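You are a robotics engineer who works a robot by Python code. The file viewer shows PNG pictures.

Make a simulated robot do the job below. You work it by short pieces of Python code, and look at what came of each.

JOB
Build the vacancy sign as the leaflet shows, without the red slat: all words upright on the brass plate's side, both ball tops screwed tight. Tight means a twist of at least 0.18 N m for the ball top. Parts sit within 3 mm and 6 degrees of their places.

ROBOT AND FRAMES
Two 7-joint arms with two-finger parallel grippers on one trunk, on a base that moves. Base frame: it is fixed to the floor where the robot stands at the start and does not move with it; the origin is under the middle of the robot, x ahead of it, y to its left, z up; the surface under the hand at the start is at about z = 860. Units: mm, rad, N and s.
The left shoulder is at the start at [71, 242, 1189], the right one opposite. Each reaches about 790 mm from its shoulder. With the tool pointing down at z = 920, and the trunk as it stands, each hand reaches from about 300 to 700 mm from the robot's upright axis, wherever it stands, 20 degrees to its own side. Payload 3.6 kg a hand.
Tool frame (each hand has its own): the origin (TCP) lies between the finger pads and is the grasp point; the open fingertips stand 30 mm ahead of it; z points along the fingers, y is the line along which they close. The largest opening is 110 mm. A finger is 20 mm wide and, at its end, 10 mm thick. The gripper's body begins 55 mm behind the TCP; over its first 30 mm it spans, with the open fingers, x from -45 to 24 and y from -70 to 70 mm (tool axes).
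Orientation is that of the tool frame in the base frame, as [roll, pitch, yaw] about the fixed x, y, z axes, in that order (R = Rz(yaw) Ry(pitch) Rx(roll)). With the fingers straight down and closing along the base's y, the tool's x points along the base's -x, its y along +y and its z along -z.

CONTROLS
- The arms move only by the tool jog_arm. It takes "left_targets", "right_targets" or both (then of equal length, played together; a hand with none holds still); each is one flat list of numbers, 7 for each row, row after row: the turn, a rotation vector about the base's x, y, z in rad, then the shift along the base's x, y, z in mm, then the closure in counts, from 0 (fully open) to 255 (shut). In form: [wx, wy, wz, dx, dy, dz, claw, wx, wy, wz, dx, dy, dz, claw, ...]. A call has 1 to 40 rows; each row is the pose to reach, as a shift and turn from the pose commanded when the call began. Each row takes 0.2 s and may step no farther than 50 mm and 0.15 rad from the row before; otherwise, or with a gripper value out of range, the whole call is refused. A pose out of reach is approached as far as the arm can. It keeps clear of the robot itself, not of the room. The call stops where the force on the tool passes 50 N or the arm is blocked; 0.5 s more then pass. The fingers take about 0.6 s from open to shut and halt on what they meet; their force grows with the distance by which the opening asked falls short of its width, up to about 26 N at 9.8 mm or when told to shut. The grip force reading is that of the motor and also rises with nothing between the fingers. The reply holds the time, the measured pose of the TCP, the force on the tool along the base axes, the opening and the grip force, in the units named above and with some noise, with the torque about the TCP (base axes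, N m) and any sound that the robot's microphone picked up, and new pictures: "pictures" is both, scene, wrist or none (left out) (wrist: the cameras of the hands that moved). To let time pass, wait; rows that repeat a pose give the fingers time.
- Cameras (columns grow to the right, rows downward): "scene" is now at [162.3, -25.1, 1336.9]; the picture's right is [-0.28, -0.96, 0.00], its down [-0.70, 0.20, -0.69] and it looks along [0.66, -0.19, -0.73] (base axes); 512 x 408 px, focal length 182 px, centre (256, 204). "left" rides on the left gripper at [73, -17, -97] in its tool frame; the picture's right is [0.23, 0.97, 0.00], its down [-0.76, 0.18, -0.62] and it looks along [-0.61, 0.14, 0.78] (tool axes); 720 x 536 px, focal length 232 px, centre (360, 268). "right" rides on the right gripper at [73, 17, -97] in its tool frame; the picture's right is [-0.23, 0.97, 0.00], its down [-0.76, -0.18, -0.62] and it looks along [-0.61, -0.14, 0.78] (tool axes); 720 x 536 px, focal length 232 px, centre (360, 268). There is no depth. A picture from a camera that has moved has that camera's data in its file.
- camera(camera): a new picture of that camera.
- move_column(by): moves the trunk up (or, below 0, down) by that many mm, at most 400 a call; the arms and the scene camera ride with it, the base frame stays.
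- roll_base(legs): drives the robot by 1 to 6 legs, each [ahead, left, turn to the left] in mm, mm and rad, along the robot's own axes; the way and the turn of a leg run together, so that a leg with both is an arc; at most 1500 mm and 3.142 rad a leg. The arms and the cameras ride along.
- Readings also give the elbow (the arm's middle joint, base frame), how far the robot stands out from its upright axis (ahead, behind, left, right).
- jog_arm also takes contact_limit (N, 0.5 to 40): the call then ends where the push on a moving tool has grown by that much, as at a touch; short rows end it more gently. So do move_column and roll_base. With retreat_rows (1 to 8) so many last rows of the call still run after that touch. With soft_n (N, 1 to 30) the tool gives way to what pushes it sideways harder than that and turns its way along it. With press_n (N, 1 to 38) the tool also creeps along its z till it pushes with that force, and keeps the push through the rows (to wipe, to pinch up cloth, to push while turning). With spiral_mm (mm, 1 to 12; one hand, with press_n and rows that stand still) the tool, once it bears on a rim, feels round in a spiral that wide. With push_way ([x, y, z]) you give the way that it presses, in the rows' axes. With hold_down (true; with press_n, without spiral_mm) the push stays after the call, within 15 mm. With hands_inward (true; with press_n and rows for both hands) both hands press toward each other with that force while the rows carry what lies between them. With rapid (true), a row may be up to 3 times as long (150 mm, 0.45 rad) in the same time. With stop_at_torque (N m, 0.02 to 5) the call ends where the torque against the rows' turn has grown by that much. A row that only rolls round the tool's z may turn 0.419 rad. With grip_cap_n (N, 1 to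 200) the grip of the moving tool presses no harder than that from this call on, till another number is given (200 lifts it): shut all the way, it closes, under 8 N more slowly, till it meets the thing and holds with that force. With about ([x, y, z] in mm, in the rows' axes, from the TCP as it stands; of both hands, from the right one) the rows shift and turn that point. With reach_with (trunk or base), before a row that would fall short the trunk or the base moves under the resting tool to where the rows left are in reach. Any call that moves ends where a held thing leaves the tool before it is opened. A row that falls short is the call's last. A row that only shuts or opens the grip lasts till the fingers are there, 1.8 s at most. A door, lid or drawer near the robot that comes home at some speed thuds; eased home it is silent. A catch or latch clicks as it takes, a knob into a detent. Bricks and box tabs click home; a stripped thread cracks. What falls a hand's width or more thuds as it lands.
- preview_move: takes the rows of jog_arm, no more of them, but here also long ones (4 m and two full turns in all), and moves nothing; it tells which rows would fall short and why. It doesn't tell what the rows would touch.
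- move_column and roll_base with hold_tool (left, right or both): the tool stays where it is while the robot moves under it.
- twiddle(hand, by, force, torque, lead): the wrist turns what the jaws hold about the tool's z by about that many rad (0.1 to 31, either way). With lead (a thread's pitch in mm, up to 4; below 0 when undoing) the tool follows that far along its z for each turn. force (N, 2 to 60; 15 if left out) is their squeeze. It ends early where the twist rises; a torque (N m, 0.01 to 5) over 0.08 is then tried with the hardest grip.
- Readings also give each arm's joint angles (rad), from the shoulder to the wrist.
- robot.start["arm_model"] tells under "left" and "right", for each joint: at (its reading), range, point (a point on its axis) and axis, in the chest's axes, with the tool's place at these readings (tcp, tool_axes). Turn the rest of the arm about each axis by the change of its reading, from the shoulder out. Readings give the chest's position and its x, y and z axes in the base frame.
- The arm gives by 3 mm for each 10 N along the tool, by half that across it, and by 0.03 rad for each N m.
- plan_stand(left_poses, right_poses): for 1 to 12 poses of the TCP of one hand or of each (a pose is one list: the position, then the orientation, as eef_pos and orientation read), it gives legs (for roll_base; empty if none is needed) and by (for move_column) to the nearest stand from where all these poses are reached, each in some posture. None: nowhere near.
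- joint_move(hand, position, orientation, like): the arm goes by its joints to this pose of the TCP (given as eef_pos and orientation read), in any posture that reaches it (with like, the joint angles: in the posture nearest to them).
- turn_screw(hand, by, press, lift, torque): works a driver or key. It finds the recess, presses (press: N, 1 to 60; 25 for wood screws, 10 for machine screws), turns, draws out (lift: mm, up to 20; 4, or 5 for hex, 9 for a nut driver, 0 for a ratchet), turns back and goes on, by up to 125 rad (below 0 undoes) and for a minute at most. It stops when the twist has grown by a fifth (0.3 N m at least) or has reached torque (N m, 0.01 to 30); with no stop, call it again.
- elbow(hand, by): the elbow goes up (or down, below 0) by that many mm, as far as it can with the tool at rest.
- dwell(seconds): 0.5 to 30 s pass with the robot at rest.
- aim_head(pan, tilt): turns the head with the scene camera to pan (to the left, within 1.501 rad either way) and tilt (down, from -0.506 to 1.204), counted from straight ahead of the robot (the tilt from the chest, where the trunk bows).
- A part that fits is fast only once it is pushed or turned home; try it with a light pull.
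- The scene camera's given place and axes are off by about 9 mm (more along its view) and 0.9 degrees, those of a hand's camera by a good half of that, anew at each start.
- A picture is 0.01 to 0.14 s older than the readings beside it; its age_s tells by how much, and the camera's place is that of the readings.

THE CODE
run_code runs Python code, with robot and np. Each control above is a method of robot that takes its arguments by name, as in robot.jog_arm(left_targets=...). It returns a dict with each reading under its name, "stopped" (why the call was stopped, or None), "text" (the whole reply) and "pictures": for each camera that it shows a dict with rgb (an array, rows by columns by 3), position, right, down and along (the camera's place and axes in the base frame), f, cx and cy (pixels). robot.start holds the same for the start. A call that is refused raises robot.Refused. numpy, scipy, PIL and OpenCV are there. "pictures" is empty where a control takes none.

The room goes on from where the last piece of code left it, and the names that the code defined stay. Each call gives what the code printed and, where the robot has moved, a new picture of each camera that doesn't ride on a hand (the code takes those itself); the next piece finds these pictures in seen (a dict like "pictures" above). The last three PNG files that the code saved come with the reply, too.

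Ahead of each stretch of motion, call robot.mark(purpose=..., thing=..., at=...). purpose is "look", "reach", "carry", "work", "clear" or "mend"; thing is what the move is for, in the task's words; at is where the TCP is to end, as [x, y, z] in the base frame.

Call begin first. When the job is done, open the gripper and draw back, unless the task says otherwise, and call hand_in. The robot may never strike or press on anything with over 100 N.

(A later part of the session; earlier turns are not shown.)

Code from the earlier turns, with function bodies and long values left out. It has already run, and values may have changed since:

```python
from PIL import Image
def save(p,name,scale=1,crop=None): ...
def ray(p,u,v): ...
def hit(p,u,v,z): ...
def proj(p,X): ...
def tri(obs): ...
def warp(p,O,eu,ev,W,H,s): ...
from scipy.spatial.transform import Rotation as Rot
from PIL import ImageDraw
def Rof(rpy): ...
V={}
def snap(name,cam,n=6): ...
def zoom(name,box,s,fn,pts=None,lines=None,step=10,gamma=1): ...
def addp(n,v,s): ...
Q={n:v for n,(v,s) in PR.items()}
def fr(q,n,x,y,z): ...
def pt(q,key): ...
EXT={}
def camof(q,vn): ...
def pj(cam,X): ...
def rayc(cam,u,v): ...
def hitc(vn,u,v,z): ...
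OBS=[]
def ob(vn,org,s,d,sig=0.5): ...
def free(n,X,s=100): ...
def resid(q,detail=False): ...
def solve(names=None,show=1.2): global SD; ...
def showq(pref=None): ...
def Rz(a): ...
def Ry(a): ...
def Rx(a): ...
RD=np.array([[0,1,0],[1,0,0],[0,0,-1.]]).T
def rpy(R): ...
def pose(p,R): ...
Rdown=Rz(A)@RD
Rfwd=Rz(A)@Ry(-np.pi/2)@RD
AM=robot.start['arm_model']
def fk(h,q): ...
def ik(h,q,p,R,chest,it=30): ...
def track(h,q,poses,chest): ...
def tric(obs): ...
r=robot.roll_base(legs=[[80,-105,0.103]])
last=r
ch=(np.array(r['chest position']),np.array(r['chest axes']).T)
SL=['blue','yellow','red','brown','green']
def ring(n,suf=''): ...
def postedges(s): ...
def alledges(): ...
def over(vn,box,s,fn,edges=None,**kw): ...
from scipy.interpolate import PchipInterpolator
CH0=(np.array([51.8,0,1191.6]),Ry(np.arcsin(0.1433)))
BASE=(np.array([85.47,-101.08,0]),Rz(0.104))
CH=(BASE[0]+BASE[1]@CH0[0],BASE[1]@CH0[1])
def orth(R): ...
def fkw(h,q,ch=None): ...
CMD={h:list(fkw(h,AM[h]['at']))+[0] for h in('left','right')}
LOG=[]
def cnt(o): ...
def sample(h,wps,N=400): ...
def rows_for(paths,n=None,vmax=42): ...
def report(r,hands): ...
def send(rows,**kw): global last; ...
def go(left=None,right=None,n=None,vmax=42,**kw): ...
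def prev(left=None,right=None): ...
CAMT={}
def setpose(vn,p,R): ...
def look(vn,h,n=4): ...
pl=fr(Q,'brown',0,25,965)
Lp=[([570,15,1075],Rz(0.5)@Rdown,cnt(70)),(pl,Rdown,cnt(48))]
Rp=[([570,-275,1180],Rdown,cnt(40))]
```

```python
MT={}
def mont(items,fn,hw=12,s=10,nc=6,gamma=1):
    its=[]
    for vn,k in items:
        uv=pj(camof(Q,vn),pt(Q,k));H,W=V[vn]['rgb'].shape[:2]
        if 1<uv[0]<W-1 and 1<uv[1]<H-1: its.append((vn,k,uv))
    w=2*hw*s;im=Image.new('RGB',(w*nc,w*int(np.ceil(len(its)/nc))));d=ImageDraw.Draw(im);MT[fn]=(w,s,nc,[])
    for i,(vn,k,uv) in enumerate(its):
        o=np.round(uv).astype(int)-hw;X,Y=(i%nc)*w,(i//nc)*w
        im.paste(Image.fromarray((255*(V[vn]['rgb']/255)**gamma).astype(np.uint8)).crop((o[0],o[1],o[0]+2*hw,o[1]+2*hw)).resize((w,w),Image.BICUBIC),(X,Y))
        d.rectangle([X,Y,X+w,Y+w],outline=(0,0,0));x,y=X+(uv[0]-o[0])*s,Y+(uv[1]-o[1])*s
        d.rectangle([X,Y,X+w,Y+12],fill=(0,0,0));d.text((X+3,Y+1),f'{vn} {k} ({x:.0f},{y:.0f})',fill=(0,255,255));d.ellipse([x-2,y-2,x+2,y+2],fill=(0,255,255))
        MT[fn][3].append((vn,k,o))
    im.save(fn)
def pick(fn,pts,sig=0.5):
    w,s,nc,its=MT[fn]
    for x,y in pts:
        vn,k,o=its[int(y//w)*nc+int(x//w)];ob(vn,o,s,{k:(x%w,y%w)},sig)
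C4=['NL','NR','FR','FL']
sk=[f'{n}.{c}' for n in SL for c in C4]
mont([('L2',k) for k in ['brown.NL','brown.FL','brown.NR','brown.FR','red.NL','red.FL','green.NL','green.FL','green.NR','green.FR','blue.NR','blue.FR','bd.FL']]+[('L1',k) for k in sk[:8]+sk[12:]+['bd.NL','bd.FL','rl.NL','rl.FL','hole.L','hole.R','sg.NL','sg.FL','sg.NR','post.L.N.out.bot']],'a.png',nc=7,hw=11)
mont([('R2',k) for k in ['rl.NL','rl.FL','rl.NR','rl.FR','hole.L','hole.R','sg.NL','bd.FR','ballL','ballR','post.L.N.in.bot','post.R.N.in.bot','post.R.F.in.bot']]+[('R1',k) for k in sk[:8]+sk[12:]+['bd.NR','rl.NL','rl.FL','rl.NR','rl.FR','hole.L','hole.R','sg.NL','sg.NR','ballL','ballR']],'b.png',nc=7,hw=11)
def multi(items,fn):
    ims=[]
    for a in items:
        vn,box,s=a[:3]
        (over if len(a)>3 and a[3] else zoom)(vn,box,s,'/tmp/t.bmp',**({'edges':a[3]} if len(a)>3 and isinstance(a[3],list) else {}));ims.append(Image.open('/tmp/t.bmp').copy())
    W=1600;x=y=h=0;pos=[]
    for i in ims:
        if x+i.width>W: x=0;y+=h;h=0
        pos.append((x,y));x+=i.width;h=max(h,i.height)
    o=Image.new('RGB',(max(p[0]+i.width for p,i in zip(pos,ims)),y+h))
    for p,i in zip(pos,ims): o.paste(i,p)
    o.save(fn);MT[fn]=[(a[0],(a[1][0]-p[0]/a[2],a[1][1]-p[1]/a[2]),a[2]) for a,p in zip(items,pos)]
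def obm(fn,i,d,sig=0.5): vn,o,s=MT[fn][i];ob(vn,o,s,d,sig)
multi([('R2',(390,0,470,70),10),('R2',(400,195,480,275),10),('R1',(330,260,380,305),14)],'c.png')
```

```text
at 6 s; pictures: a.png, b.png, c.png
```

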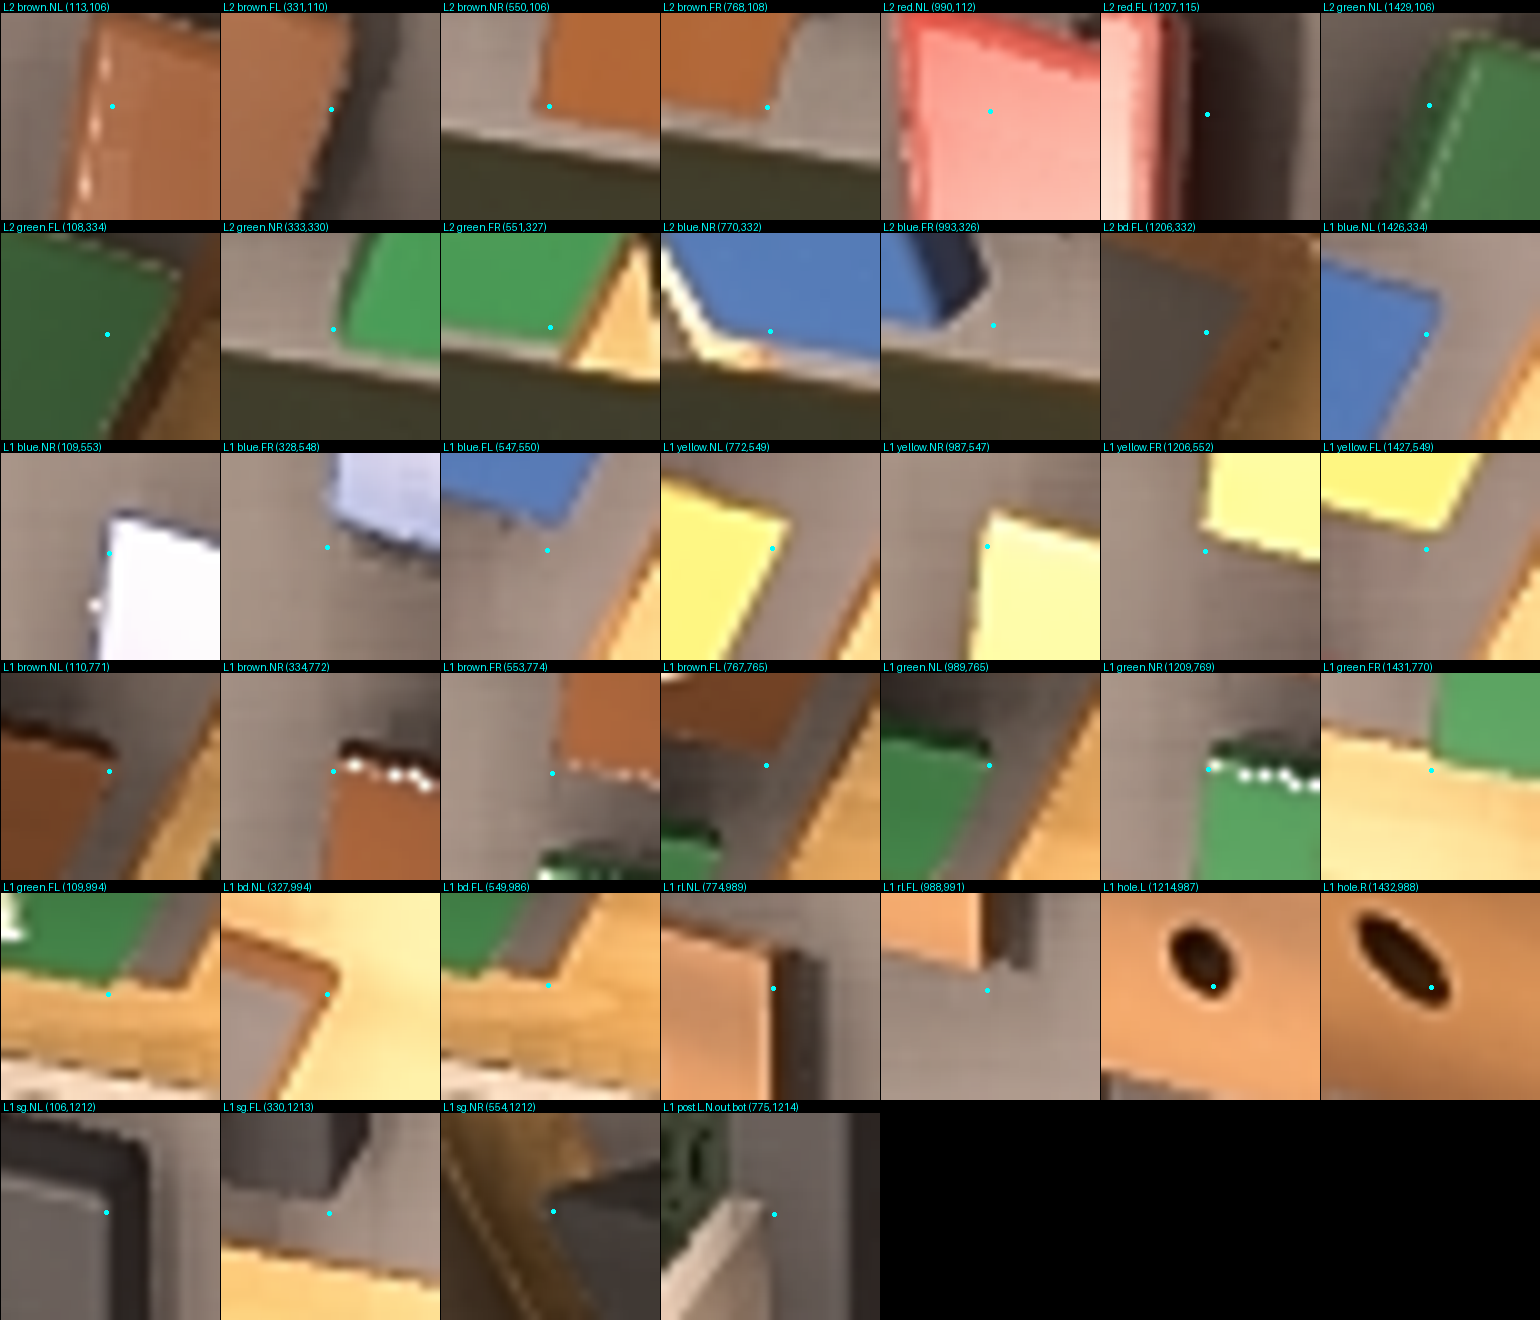

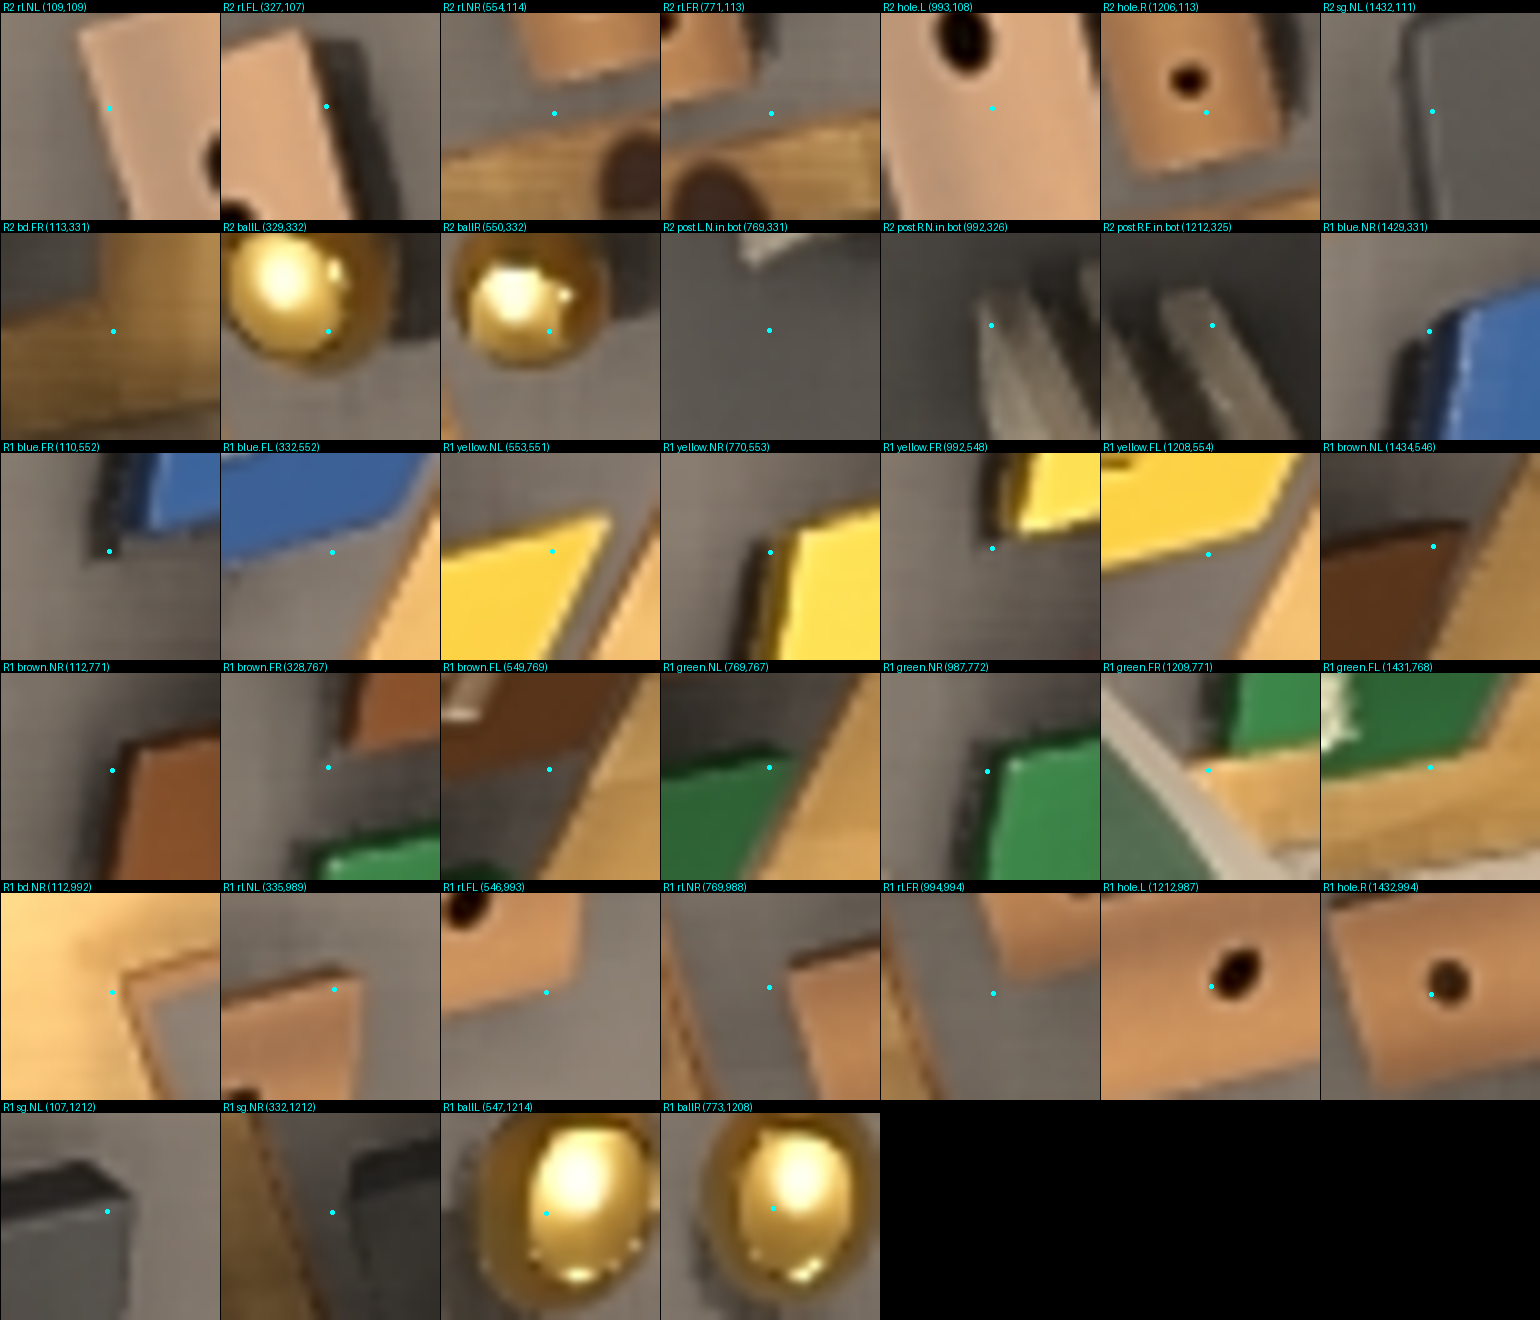

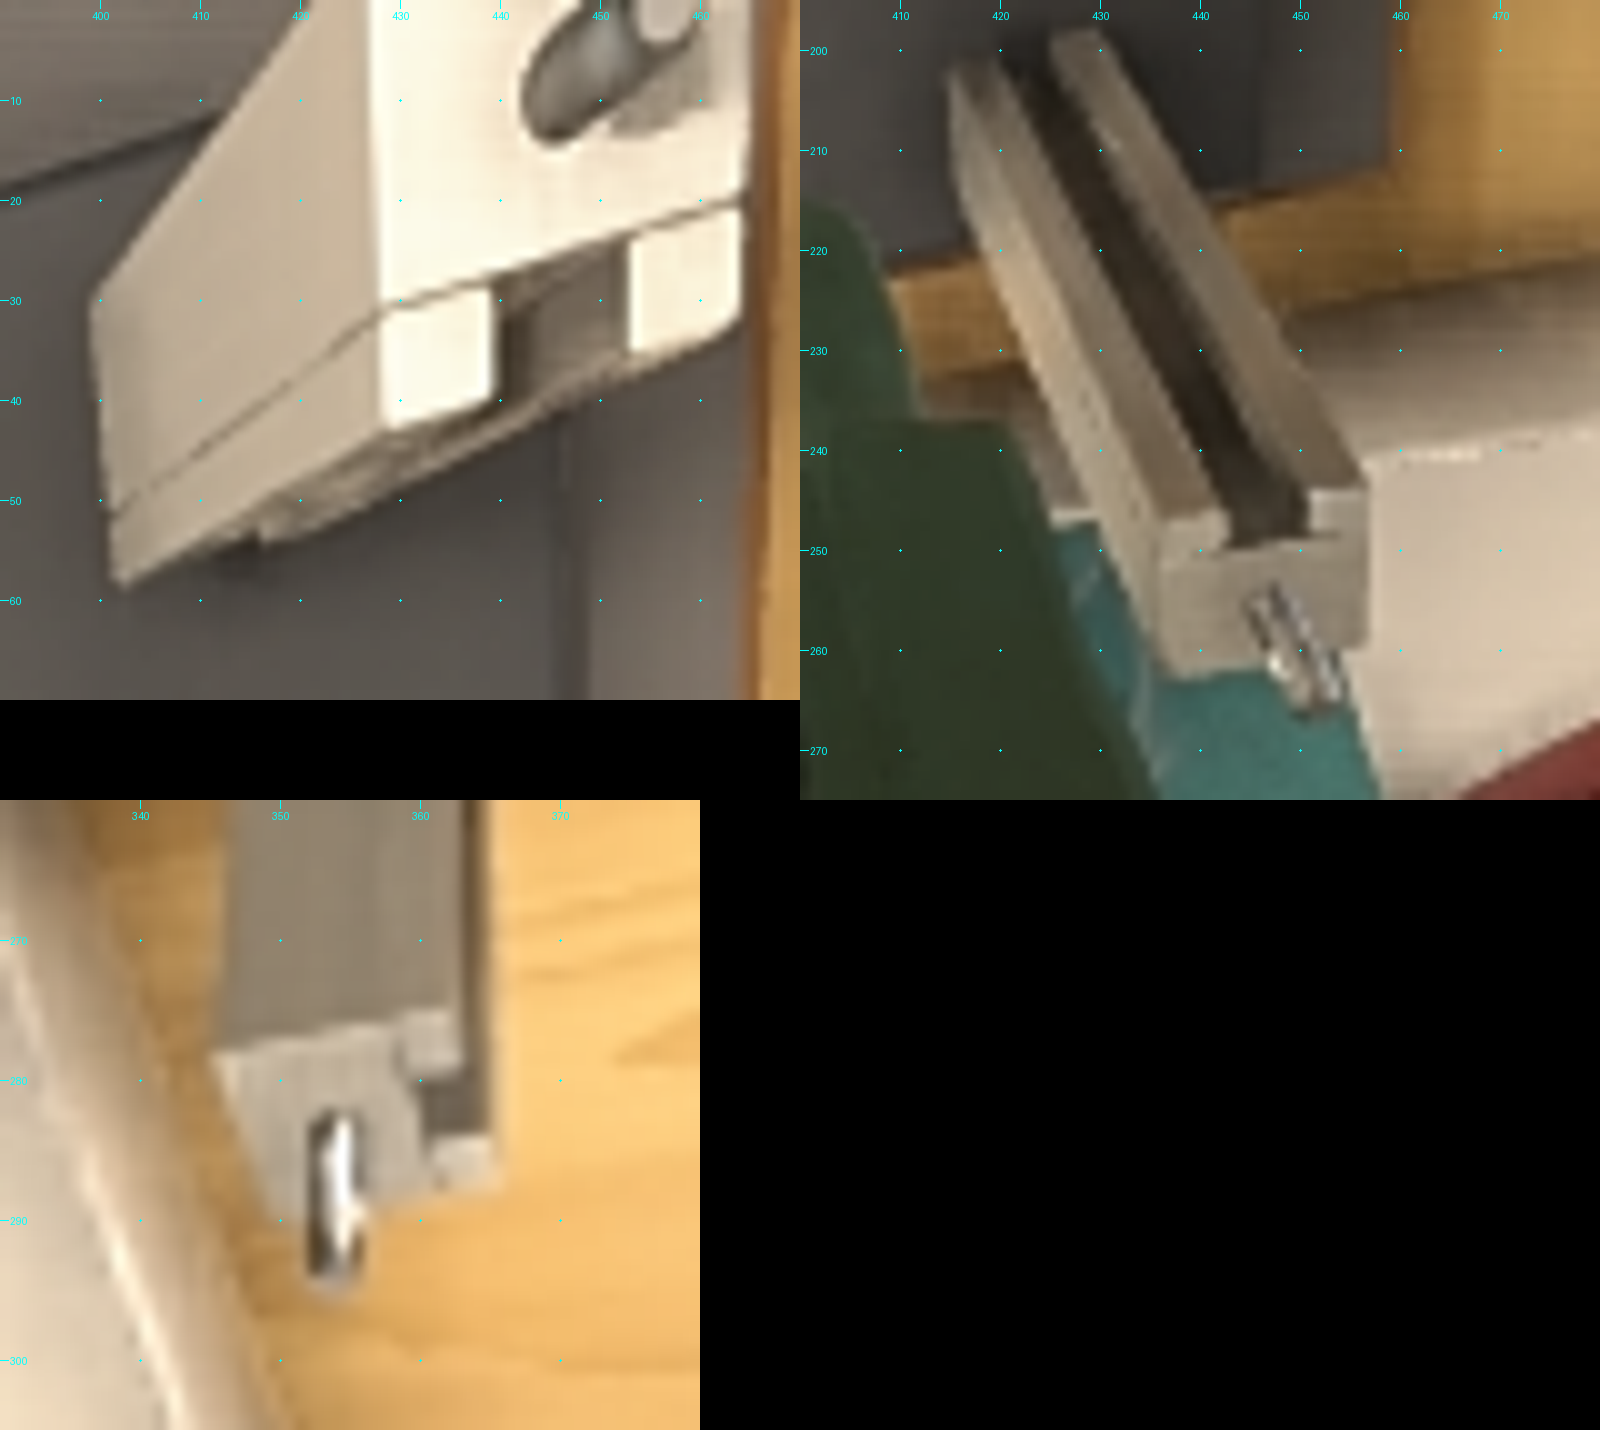

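```python
pick('a.png',[(105,12),(538,113),(768,121),(1476,35),(181,273),(341,346),(557,343),(716,334),(940,330),(1444,294),(109,512),(324,514),(561,528),(791,521),(989,511),(1199,529),(1441,533),(115,758),(336,759),(554,765),(775,753),(992,756),(1210,762),(1428,764),(116,986),(342,967),(553,981),(771,957),(981,970),(1203,961),(1404,961),(109,1198),(328,1199),(545,1198)])
pick('b.png',[(77,37),(300,28),(542,87),(757,78),(964,41),(1189,80),(1416,33),(1466,310),(148,533),(393,517),(613,513),(799,533),(1018,537),(1262,526),(1470,528),(140,753),(353,751),(584,749),(797,754),(1008,759),(1228,756),(122,977),(363,975),(573,981),(786,970),(1006,980),(1237,973),(1448,981),(133,1196),(348,1200)])
pick('b.png',[(309,281),(531,293),(567,1200),(788,1200)],1)
obm('c.png',0,{'post.L.N.in.top':(384,432),'grv.L.N.in.top':(495,396),'grv.L.N.b.top':(492,278),'grv.L.F.b.top':(628,236),'grv.L.F.in.top':(629,356),'post.L.F.in.top':(742,321),'post.L.N.in.bot':(113,588),'post.L.N.out.bot':(88,300)},0.4)
obm('c.png',1,{'post.R.N.in.top':(1160,521),'grv.R.N.in.top':(1226,510),'grv.R.N.b.top':(1229,550),'grv.R.F.b.top':(1309,538),'grv.R.F.in.top':(1309,494),'post.R.F.in.top':(1369,484),'post.R.F.out.top':(1368,648),'post.R.N.out.top':(1168,682),'post.R.N.in.bot':(948,68),'post.R.F.in.bot':(1097,27)},0.4)
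obm('c.png',2,{'post.R.N.out.top':(213,1054),'post.R.N.in.top':(449,1008),'grv.R.N.in.top':(463,1072),'grv.R.F.in.top':(490,1133),'post.R.F.in.top':(503,1190),'post.R.F.out.top':(274,1228)},0.4)
solve(show=0.8);showq()
multi([('L1',(225,170,265,230),12),('L1',(430,220,470,280),12),('L2',(285,185,325,245),12),('L2',(380,210,420,270),12),('R1',(260,230,300,290),12),('R1',(435,195,475,255),12)],'a.png')
multi([('R2',(305,220,345,280),12),('R2',(380,205,420,265),12)],'b.png')
```

```text
cost 142.4 n 408
  big L0 sg.NR [-0.9  0.9]
  big L0 post.L.N.out.bot [ 1.8 -0.6]
scene_t0=2.2±2.7; scene_r0=0.0072±0.0054; scene_t1=-2.2±3.3; scene_r1=0.0116±0.0043; scene_t2=13.2±4.2; scene_r2=0.0017±0.0027; scene_f=0.0081±0.007; scene_k=0.0052±0.0091; scene_cx=-0.0137±0.48; scene_cy=-0.0218±0.48; left_t0=2.7±1.1; left_r0=-0.0082±0.0028; left_t1=2.9±1.7; left_r1=0.0068±0.0028; left_t2=12.2±2.1; left_r2=-0.0029±0.0024; left_f=0.0043±0.0041; left_k=0.0010±0.0017; left_cx=-0.1154±0.4; left_cy=0.0576±0.45; right_t0=-0.3±0.98; right_r0=0.0006±0.0023; right_t1=-1.1±1.7; right_r1=-0.0021±0.0026; right_t2=-6.4±2.1; right_r2=-0.0007±0.0024; right_f=-0.0003±0.0034; right_k=-0.0004±0.0015; right_cx=0.4598±0.41; right_cy=0.0974±0.44; blue_x=436.7±0.89; blue_y=-4.5±0.88; blue_a=0.1020±0.0033; yellow_x=494.3±0.85; yellow_y=-0.5±0.85; yellow_a=0.1027±0.0034; red_x=553.5±0.89; red_y=5.4±0.89; red_a=0.0993±0.0044; brown_x=616.9±0.87; brown_y=15.1±0.91; brown_a=0.1018±0.0034; green_x=673.3±0.94; green_y=20.4±0.98; green_a=0.1015±0.0036; sz=884.0±2.4; sL=200.4±0.66; sW=35.2±0.19; sT=6.0±5; bd_x=567.8±0.82; bd_y=-149.3±0.75; bd_a=0.1027±0.003; bd_L=557.1±1.8; bd_W=297.4±1.4; bd_z=869.9±2.4; rl_x=532.5±0.64; rl_y=-283.3±0.65; rl_a=0.1018±0.0031; rl_L=252.6±0.95; rl_W=29.6±0.39; rl_T=8.0±5; rl_z=887.6±2.4; hs=109.5±0.44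; sg_x=657.9±0.72; sg_y=-271.6±0.68; sg_a=0.1023±0.0031; sg_L=262.1±1; sg_W=82.0±0.7; sg_z=891.1±2.4; p_in=95.1±0.38; p_out=120.9±0.48; p_d=12.9±0.14; p_top=1037.9±2.3; g_w=4.9±0.12; g_b=101.5±0.43; st_h=24.1±1.7; ballL_x=464.0±0.9; ballL_y=-251.3±0.95; ballL_z=893.6±2.8; ballR_x=471.9±0.98; ballR_y=-331.3±1.2; ballR_z=893.8±2.8; L0_t0=0.1913±0.53; L0_r0=-0.0001±0.00092; L0_t1=-0.0334±0.53; L0_r1=0.0007±0.00085; L0_t2=0.0554±0.54; L0_r2=0.0001±0.00081; L1_t0=0.1800±0.56; L1_r0=-0.0000±0.00093; L1_t1=0.2440±0.56; L1_r1=-0.0003±0.00085; L1_t2=-0.0406±0.52; L1_r2=0.0001±0.00082; R0_t0=0.0836±0.57; R0_r0=0.0004±0.00091; R0_t1=-0.0208±0.57; R0_r1=0.0002±0.00086; R0_t2=-0.1494±0.56; R0_r2=0.0000±0.00081; R1_t0=-0.2733±0.56; R1_r0=-0.0003±0.00091; R1_t1=0.0122±0.54; R1_r1=-0.0000±0.00086; R1_t2=-0.0064±0.53; R1_r2=0.0003±0.00079; L2_t0=-0.3787±0.74; L2_r0=0.0000±0.00098; L2_t1=-0.1571±0.73; L2_r1=-0.0003±0.00093; L2_t2=0.4684±0.64; L2_r2=-0.0002±0.00088; R2_t0=0.2360±0.75; R2_r0=-0.0001±0.00096; R2_t1=-0.0314±0.69; R2_r1=-0.0002±0.00094; R2_t2=-0.0513±0.65; R2_r2=-0.0003±0.00088
at 6 s; pictures: a.png, b.png
```

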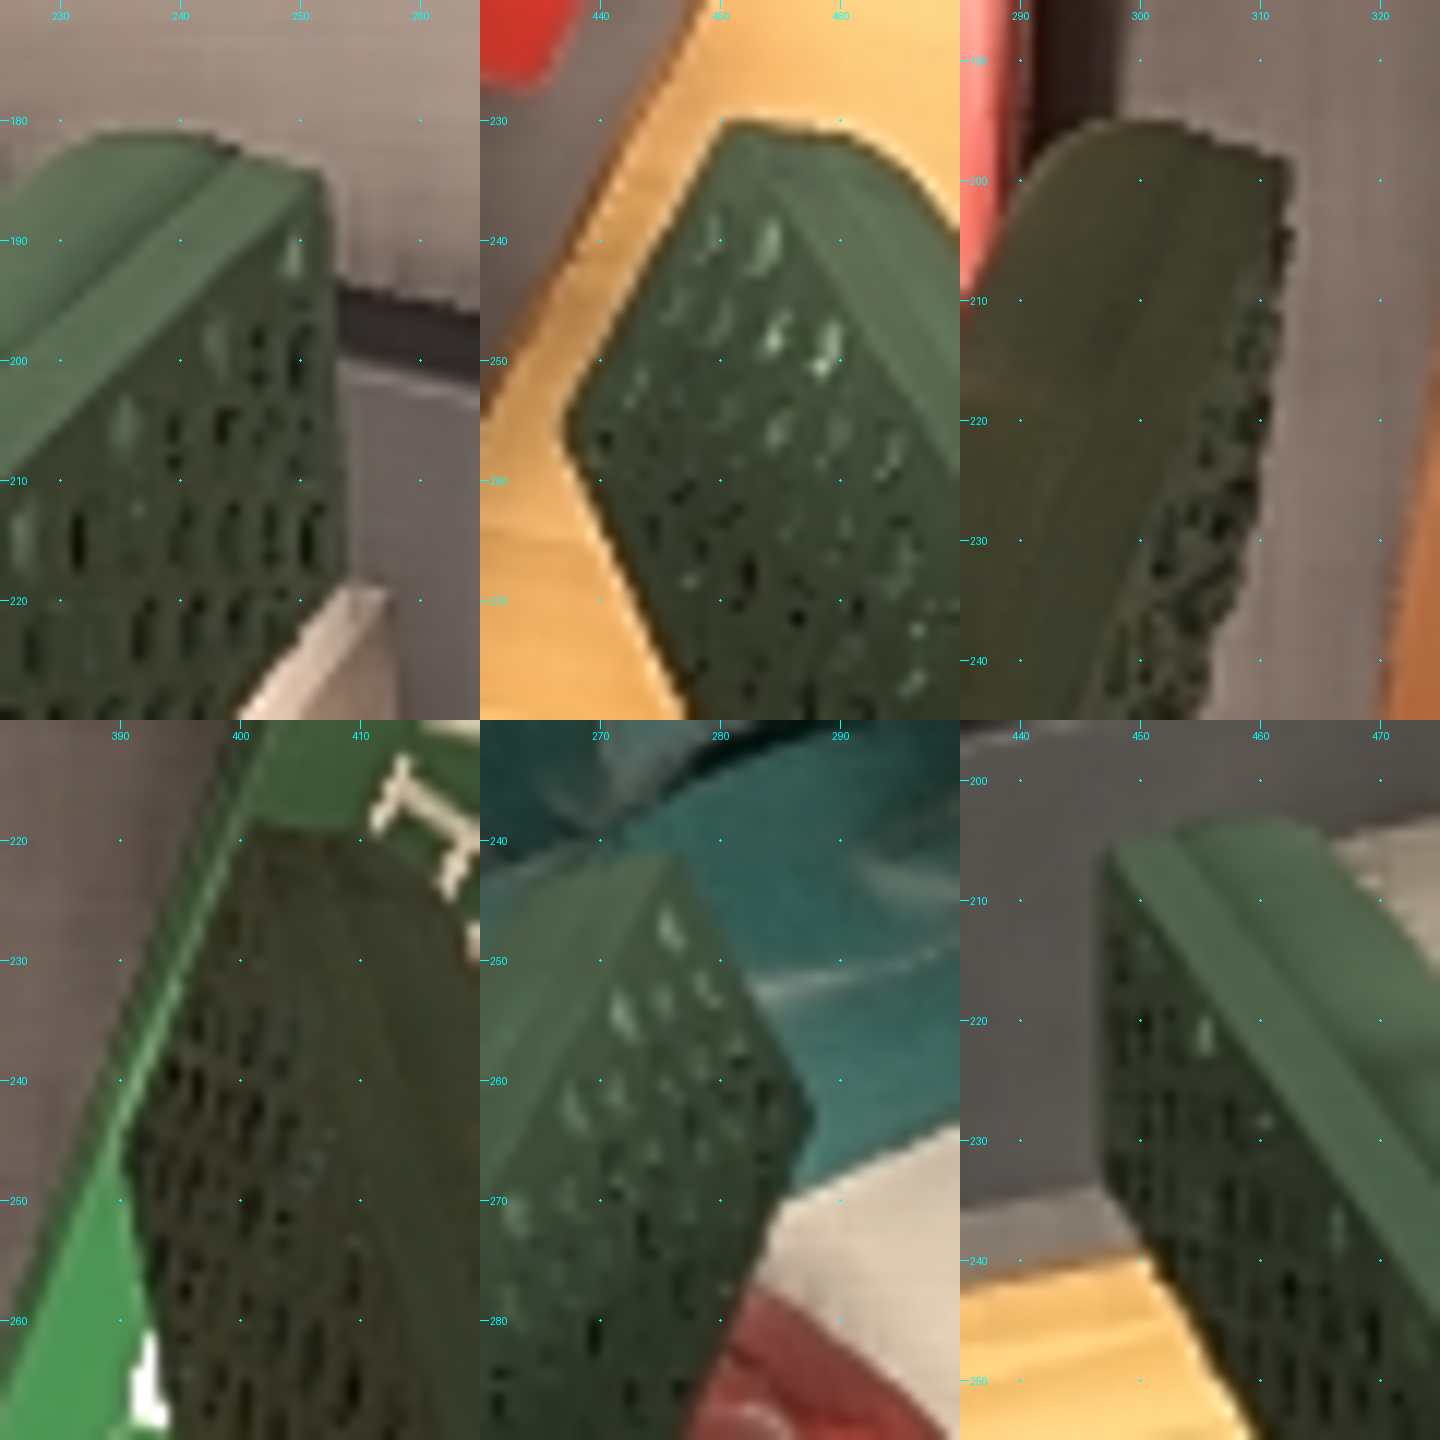

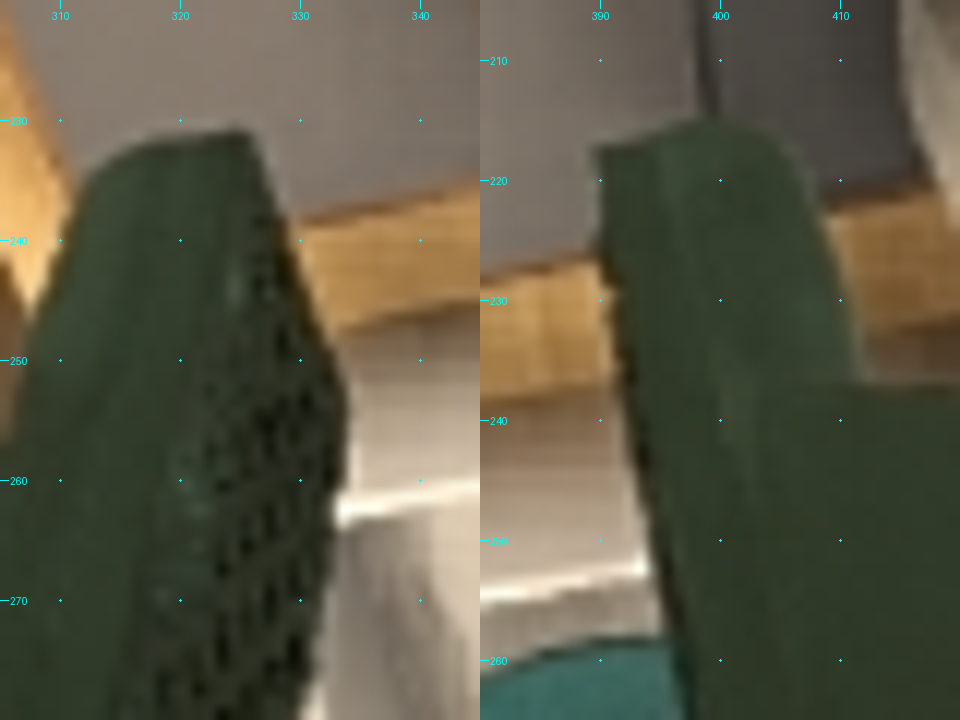

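```python
for vn,src in(('TL1','L1'),('TL2','L2'),('TR1','R1'),('TR2','R2')):
    V[vn]=dict(V[src]);setpose(vn,np.zeros(3),np.eye(3))
addp('f_w',10,0.5);addp('f_z',30,0.5);addp('f_o',0,0.3)
EXT['fin']=lambda q,k: np.array([int(k[1])*q['f_w'],int(k[2])*(int(k[3])/20+q['f_o']),q['f_z']])
def obf(fn,i,vn,sy,o,near,far=None):
    _,org,s=MT[fn][i];d={f'fin.1.{sy}.{o}':near}
    if far: d[f'fin.-1.{sy}.{o}']=far
    ob(vn,org,s,d,0.5)
obf('a.png',0,'TL1',-1,1100,(326,172),(351,584));obf('a.png',1,'TL1',1,1100,(726,118),(558,429))
obf('a.png',2,'TL2',-1,480,(1298,159),(1245,590));obf('a.png',3,'TL2',1,480,(251,822),(120,1151))
obf('a.png',4,'TR1',-1,1100,(674,849),(816,1117));obf('a.png',5,'TR1',1,1100,(1103,846),(1097,1180))
obf('b.png',0,'TR2',-1,400,(251,128),(352,403));obf('b.png',1,'TR2',1,400,(591,148))
for c in('left','right','scene'):
    addp(c+'_t2',0,10);addp(c+'_f',0,0.003);addp(c+'_k',0,0.002);addp(c+'_cx',0,0.3);addp(c+'_cy',0,0.3)
addp('bd_z',864,8)
OBS[:]=[o for o in OBS if (o[0],o[1])!=('L0','post.L.N.out.bot')]
solve(show=0.8);showq(['left','right','f_','s','b','p_','g','r','hs','ye'])
```

```text
cost 167.3 n 436
  big L0 post.R.N.out.bot [ 1.1 -0.4]
  big L0 post.R.N.in.bot [ 1.1 -0.5]
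  big TL2 fin.-1.-1.480 [ 0.6 -4.2]
scene_t0=2.2±2.3; scene_r0=0.0077±0.0051; scene_t1=-3.0±3; scene_r1=0.0114±0.0038; scene_t2=18.3±2.1; scene_r2=-0.0000±0.0021; scene_f=0.0006±0.0029; scene_k=0.0002±0.002; scene_cx=-0.0094±0.29; scene_cy=0.0060±0.29; left_t0=2.3±0.29; left_r0=-0.0078±0.0022; left_t1=3.6±0.44; left_r1=0.0082±0.0019; left_t2=13.1±0.76; left_r2=-0.0048±0.0014; left_f=0.0005±0.0023; left_k=0.0004±0.0012; left_cx=0.0316±0.27; left_cy=-0.0479±0.28; right_t0=0.3±0.3; right_r0=0.0008±0.0018; right_t1=0.3±0.43; right_r1=-0.0019±0.0018; right_t2=-7.2±0.83; right_r2=-0.0031±0.0013; right_f=0.0003±0.0021; right_k=-0.0003±0.00095; right_cx=0.2136±0.27; right_cy=0.0846±0.28; blue_x=437.0±0.51; blue_y=-5.0±0.5; blue_a=0.1042±0.0021; yellow_x=494.4±0.51; yellow_y=-0.9±0.5; yellow_a=0.1049±0.0023; red_x=553.5±0.61; red_y=5.1±0.57; red_a=0.1017±0.0036; brown_x=616.8±0.59; brown_y=14.9±0.53; brown_a=0.1038±0.0023; green_x=673.0±0.66; green_y=20.3±0.58; green_a=0.1041±0.0025; sz=885.5±1; sL=199.8±0.47; sW=35.1±0.18; sT=6.0±5; bd_x=567.9±0.74; bd_y=-149.5±0.61; bd_a=0.1045±0.0018; bd_L=555.9±1.4; bd_W=296.5±1.2; bd_z=871.7±1.2; rl_x=533.2±0.51; rl_y=-283.1±0.52; rl_a=0.1041±0.002; rl_L=252.3±0.69; rl_W=29.5±0.38; rl_T=8.0±5; rl_z=889.2±1.1; hs=109.3±0.34; sg_x=658.3±0.62; sg_y=-271.1±0.52; sg_a=0.1047±0.0019; sg_L=261.7±0.75; sg_W=82.0±0.66; sg_z=892.5±1.1; p_in=94.9±0.28; p_out=120.8±0.37; p_d=12.9±0.14; p_top=1039.3±0.95; g_w=4.9±0.12; g_b=101.3±0.34; st_h=23.8±1.7; ballL_x=464.7±0.78; ballL_y=-251.2±0.83; ballL_z=895.0±1.7; ballR_x=472.8±0.83; ballR_y=-331.1±1.1; ballR_z=895.2±1.8; f_w=9.7±0.099; f_z=30.0±0.49; f_o=0.5816±0.16
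at 6 s; pictures: none, as the robot has not moved
```

```python
OBS[:]=[o for o in OBS if (o[0],o[1])!=('TL2','fin.-1.-1.480')]
A=0.1043;Rdown=Rz(A)@RD;Rfwd=Rz(A)@Ry(-np.pi/2)@RD
pl=fr(Q,'brown',0,25,906.5)
robot.mark(purpose='reach',thing='brown slat',at=pl.tolist())
go([(pl,Rz(-0.002)@Rdown,cnt(48))],n=4)
look('L3','left');save(V['L3'],'a.png',2)
mont([('L3',k) for k in ['brown.NL','brown.FL','brown.NR','brown.FR','red.NL','red.FL','red.FL.b','green.NL','green.NL.b','green.FL','yellow.FL','yellow.FL.b','bd.FL']],'b.png',nc=5,hw=15)
```

```text
left pos [614.5  40.4 906. ] rd-cmd [ 0.3  0.6 -0.5] [-0.     0.003 -0.002] fk-cmd [-1.   0.8 -0.7] [ 0.     0.    -0.005] 
   F [0.2, -0.1, -0.3] M [-0.01, 0.0, 0.0] open 48.0 grip 0.0 q [1.318, 0.307, -1.255, 1.365, 1.852, -2.053, 0.091] elbow [407.4, 243.9, 1080.9]
   t 7.3 stopped None chest [137.4, -95.7, 1192.6] ["left joints allow a turn about the tool's z of: [3.142, -2.967]"]
L3 cam-cmd [ 0.5  2.4 -1.7] [-0.002  -0.0002 -0.001 ]
at 7 s; pictures: scene, a.png, b.png
```

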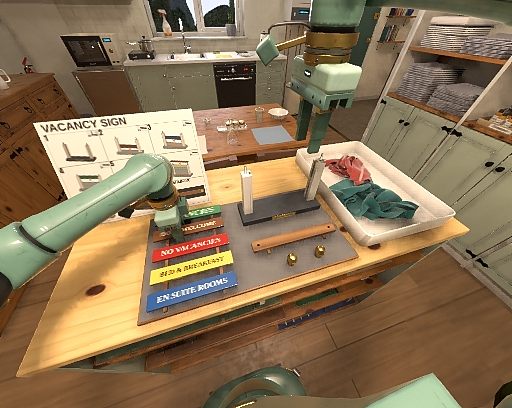

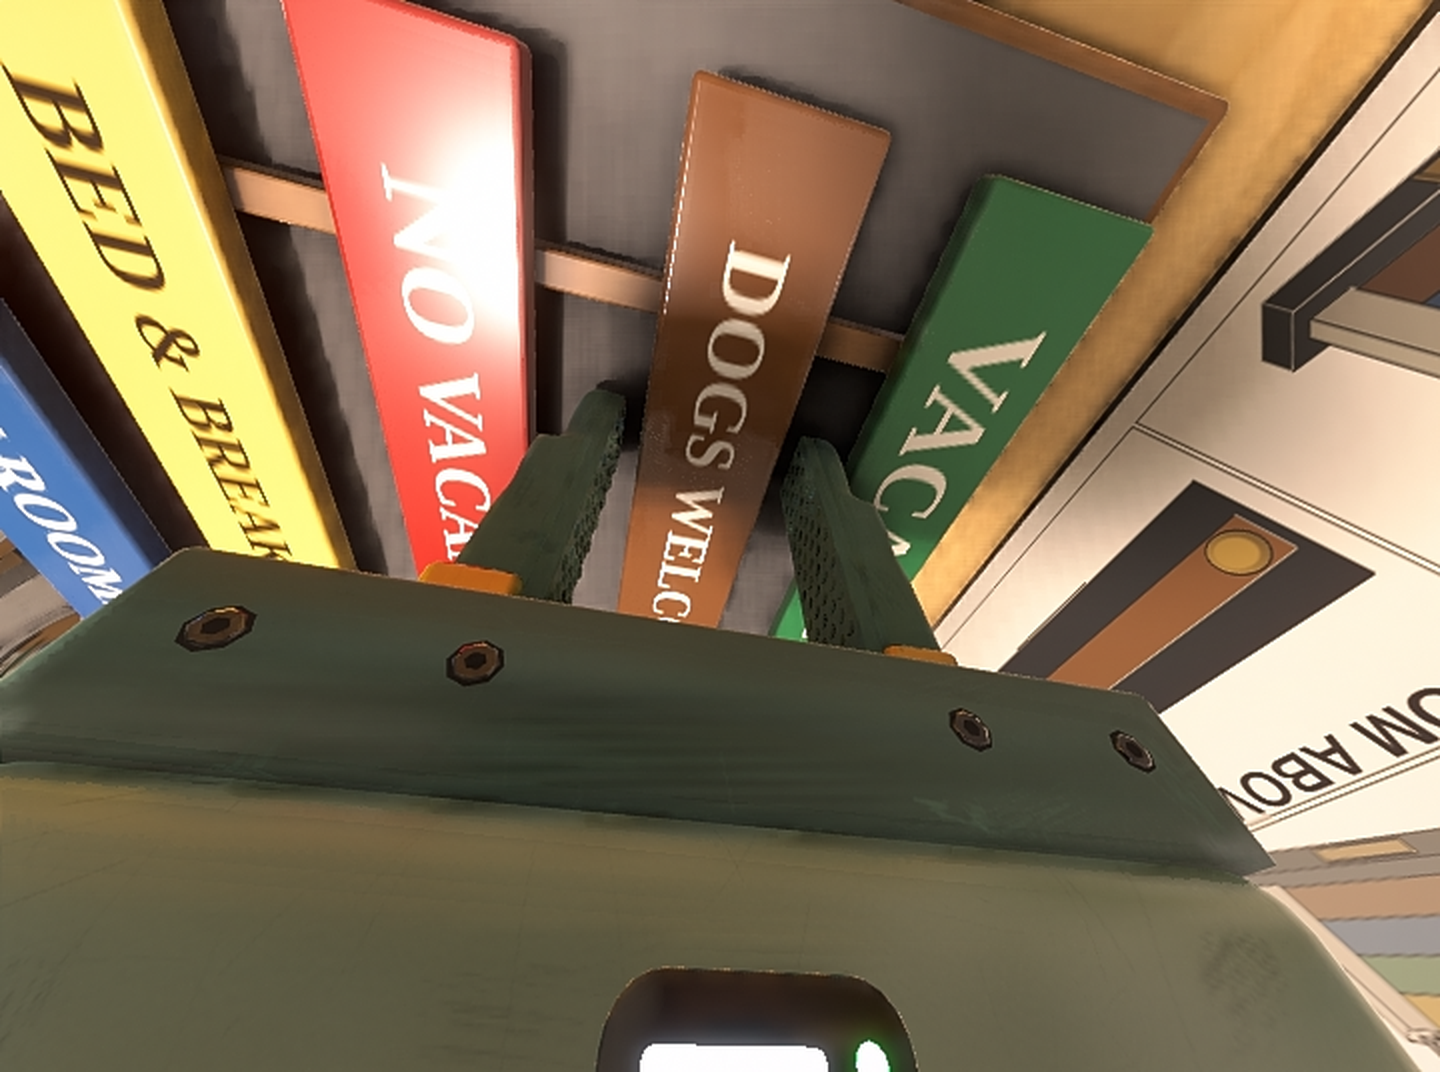

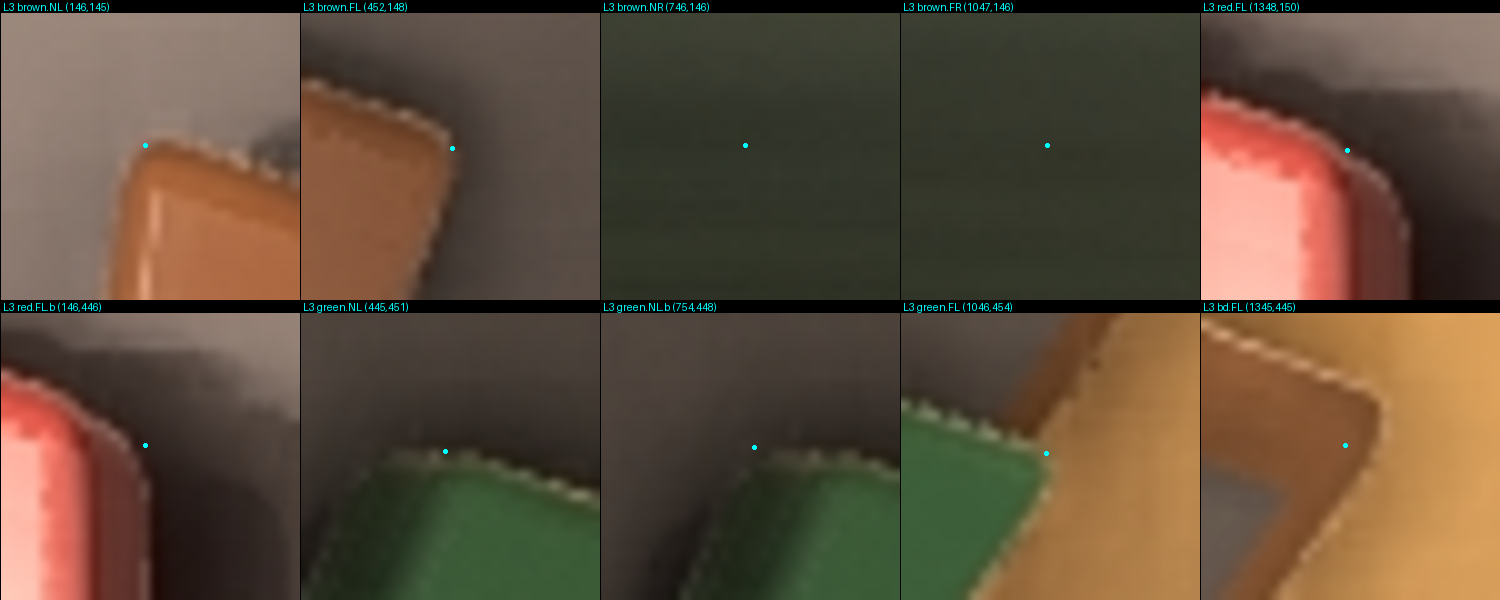

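```python
def grip(h,c,**kw): return send({h:[[0,0,0,0,0,0,c]]},**kw)
grip('left',255)
look('L4','left');save(V['L4'],'a.png',2)
Hy=-0.25;RH=Rz(A+Hy);CC=np.array([590,-110,1100.])
pLh=CC+RH@np.array([-23,25.5,0]);RLh=Rz(Hy)@Rfwd
pRh=CC+RH@np.array([0,-30,17.5+30-20]);RRh=Rz(Hy)@Rdown
p0=CMD['left'][0]
def slerp(Ra,Rb,s): return Rot.from_rotvec(s*Rot.from_matrix(Rb@Ra.T).as_rotvec()).as_matrix()@Ra
Lp=[(p0+[0,0,30],Rdown,255),([585,25,1000],slerp(Rdown,RLh,0.3),255),(pLh,RLh,255)]
prev(Lp,[(pRh+[0,0,45],RRh,cnt(36))]);prev(Lp,[(pRh+[0,0,45],RRh,cnt(36)),(pRh,RRh,cnt(36))])
# right hand's outline in its own x-z plane
p,R=V['R2']['tool'];cam=camof(Q,'S2')
ls=[]
for yy in (0,):
    for x in range(-75,126,25): ls.append(tuple(pj(cam,p+R@np.array([x,yy,z])) for z in(-175,25)))
    for z in range(-175,26,25): ls.append(tuple(pj(cam,p+R@np.array([x,yy,z])) for x in(-75,125)))
zoom('S2',(240,0,380,165),8,'b.png',lines=ls,pts=[pj(cam,p),pj(cam,p+R@[73,17,-97])])
```

```text
left pos [612.9  39.9 906.7] rd-cmd [-1.3  0.1  0.2] [ 0.002  0.005 -0.002] fk-cmd [-1.6 -0.3 -0.7] [ 0.     0.002 -0.005] 
   F [-0.2, -0.2, 0.9] M [0.01, 0.0, 0.0] open 35.0 grip 25.7 q [1.319, 0.305, -1.257, 1.365, 1.855, -2.054, 0.094] elbow [410.0, 243.5, 1082.4]
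   t 8.4 stopped None chest [137.5, -95.6, 1192.6] ['left_mean force: [0.12, -0.04, -0.2]', 'right_mean force: [-0.11, -0.16, -0.12]', "left joints allow a turn about the tool's z of: [3.142, -2.967]"]
L4 cam-cmd [-0.2  1.1 -0.7] [ 0.      0.0031 -0.0016]
17 every row is in reach
17 every row is in reach
at 8 s; pictures: scene, a.png, b.png
```

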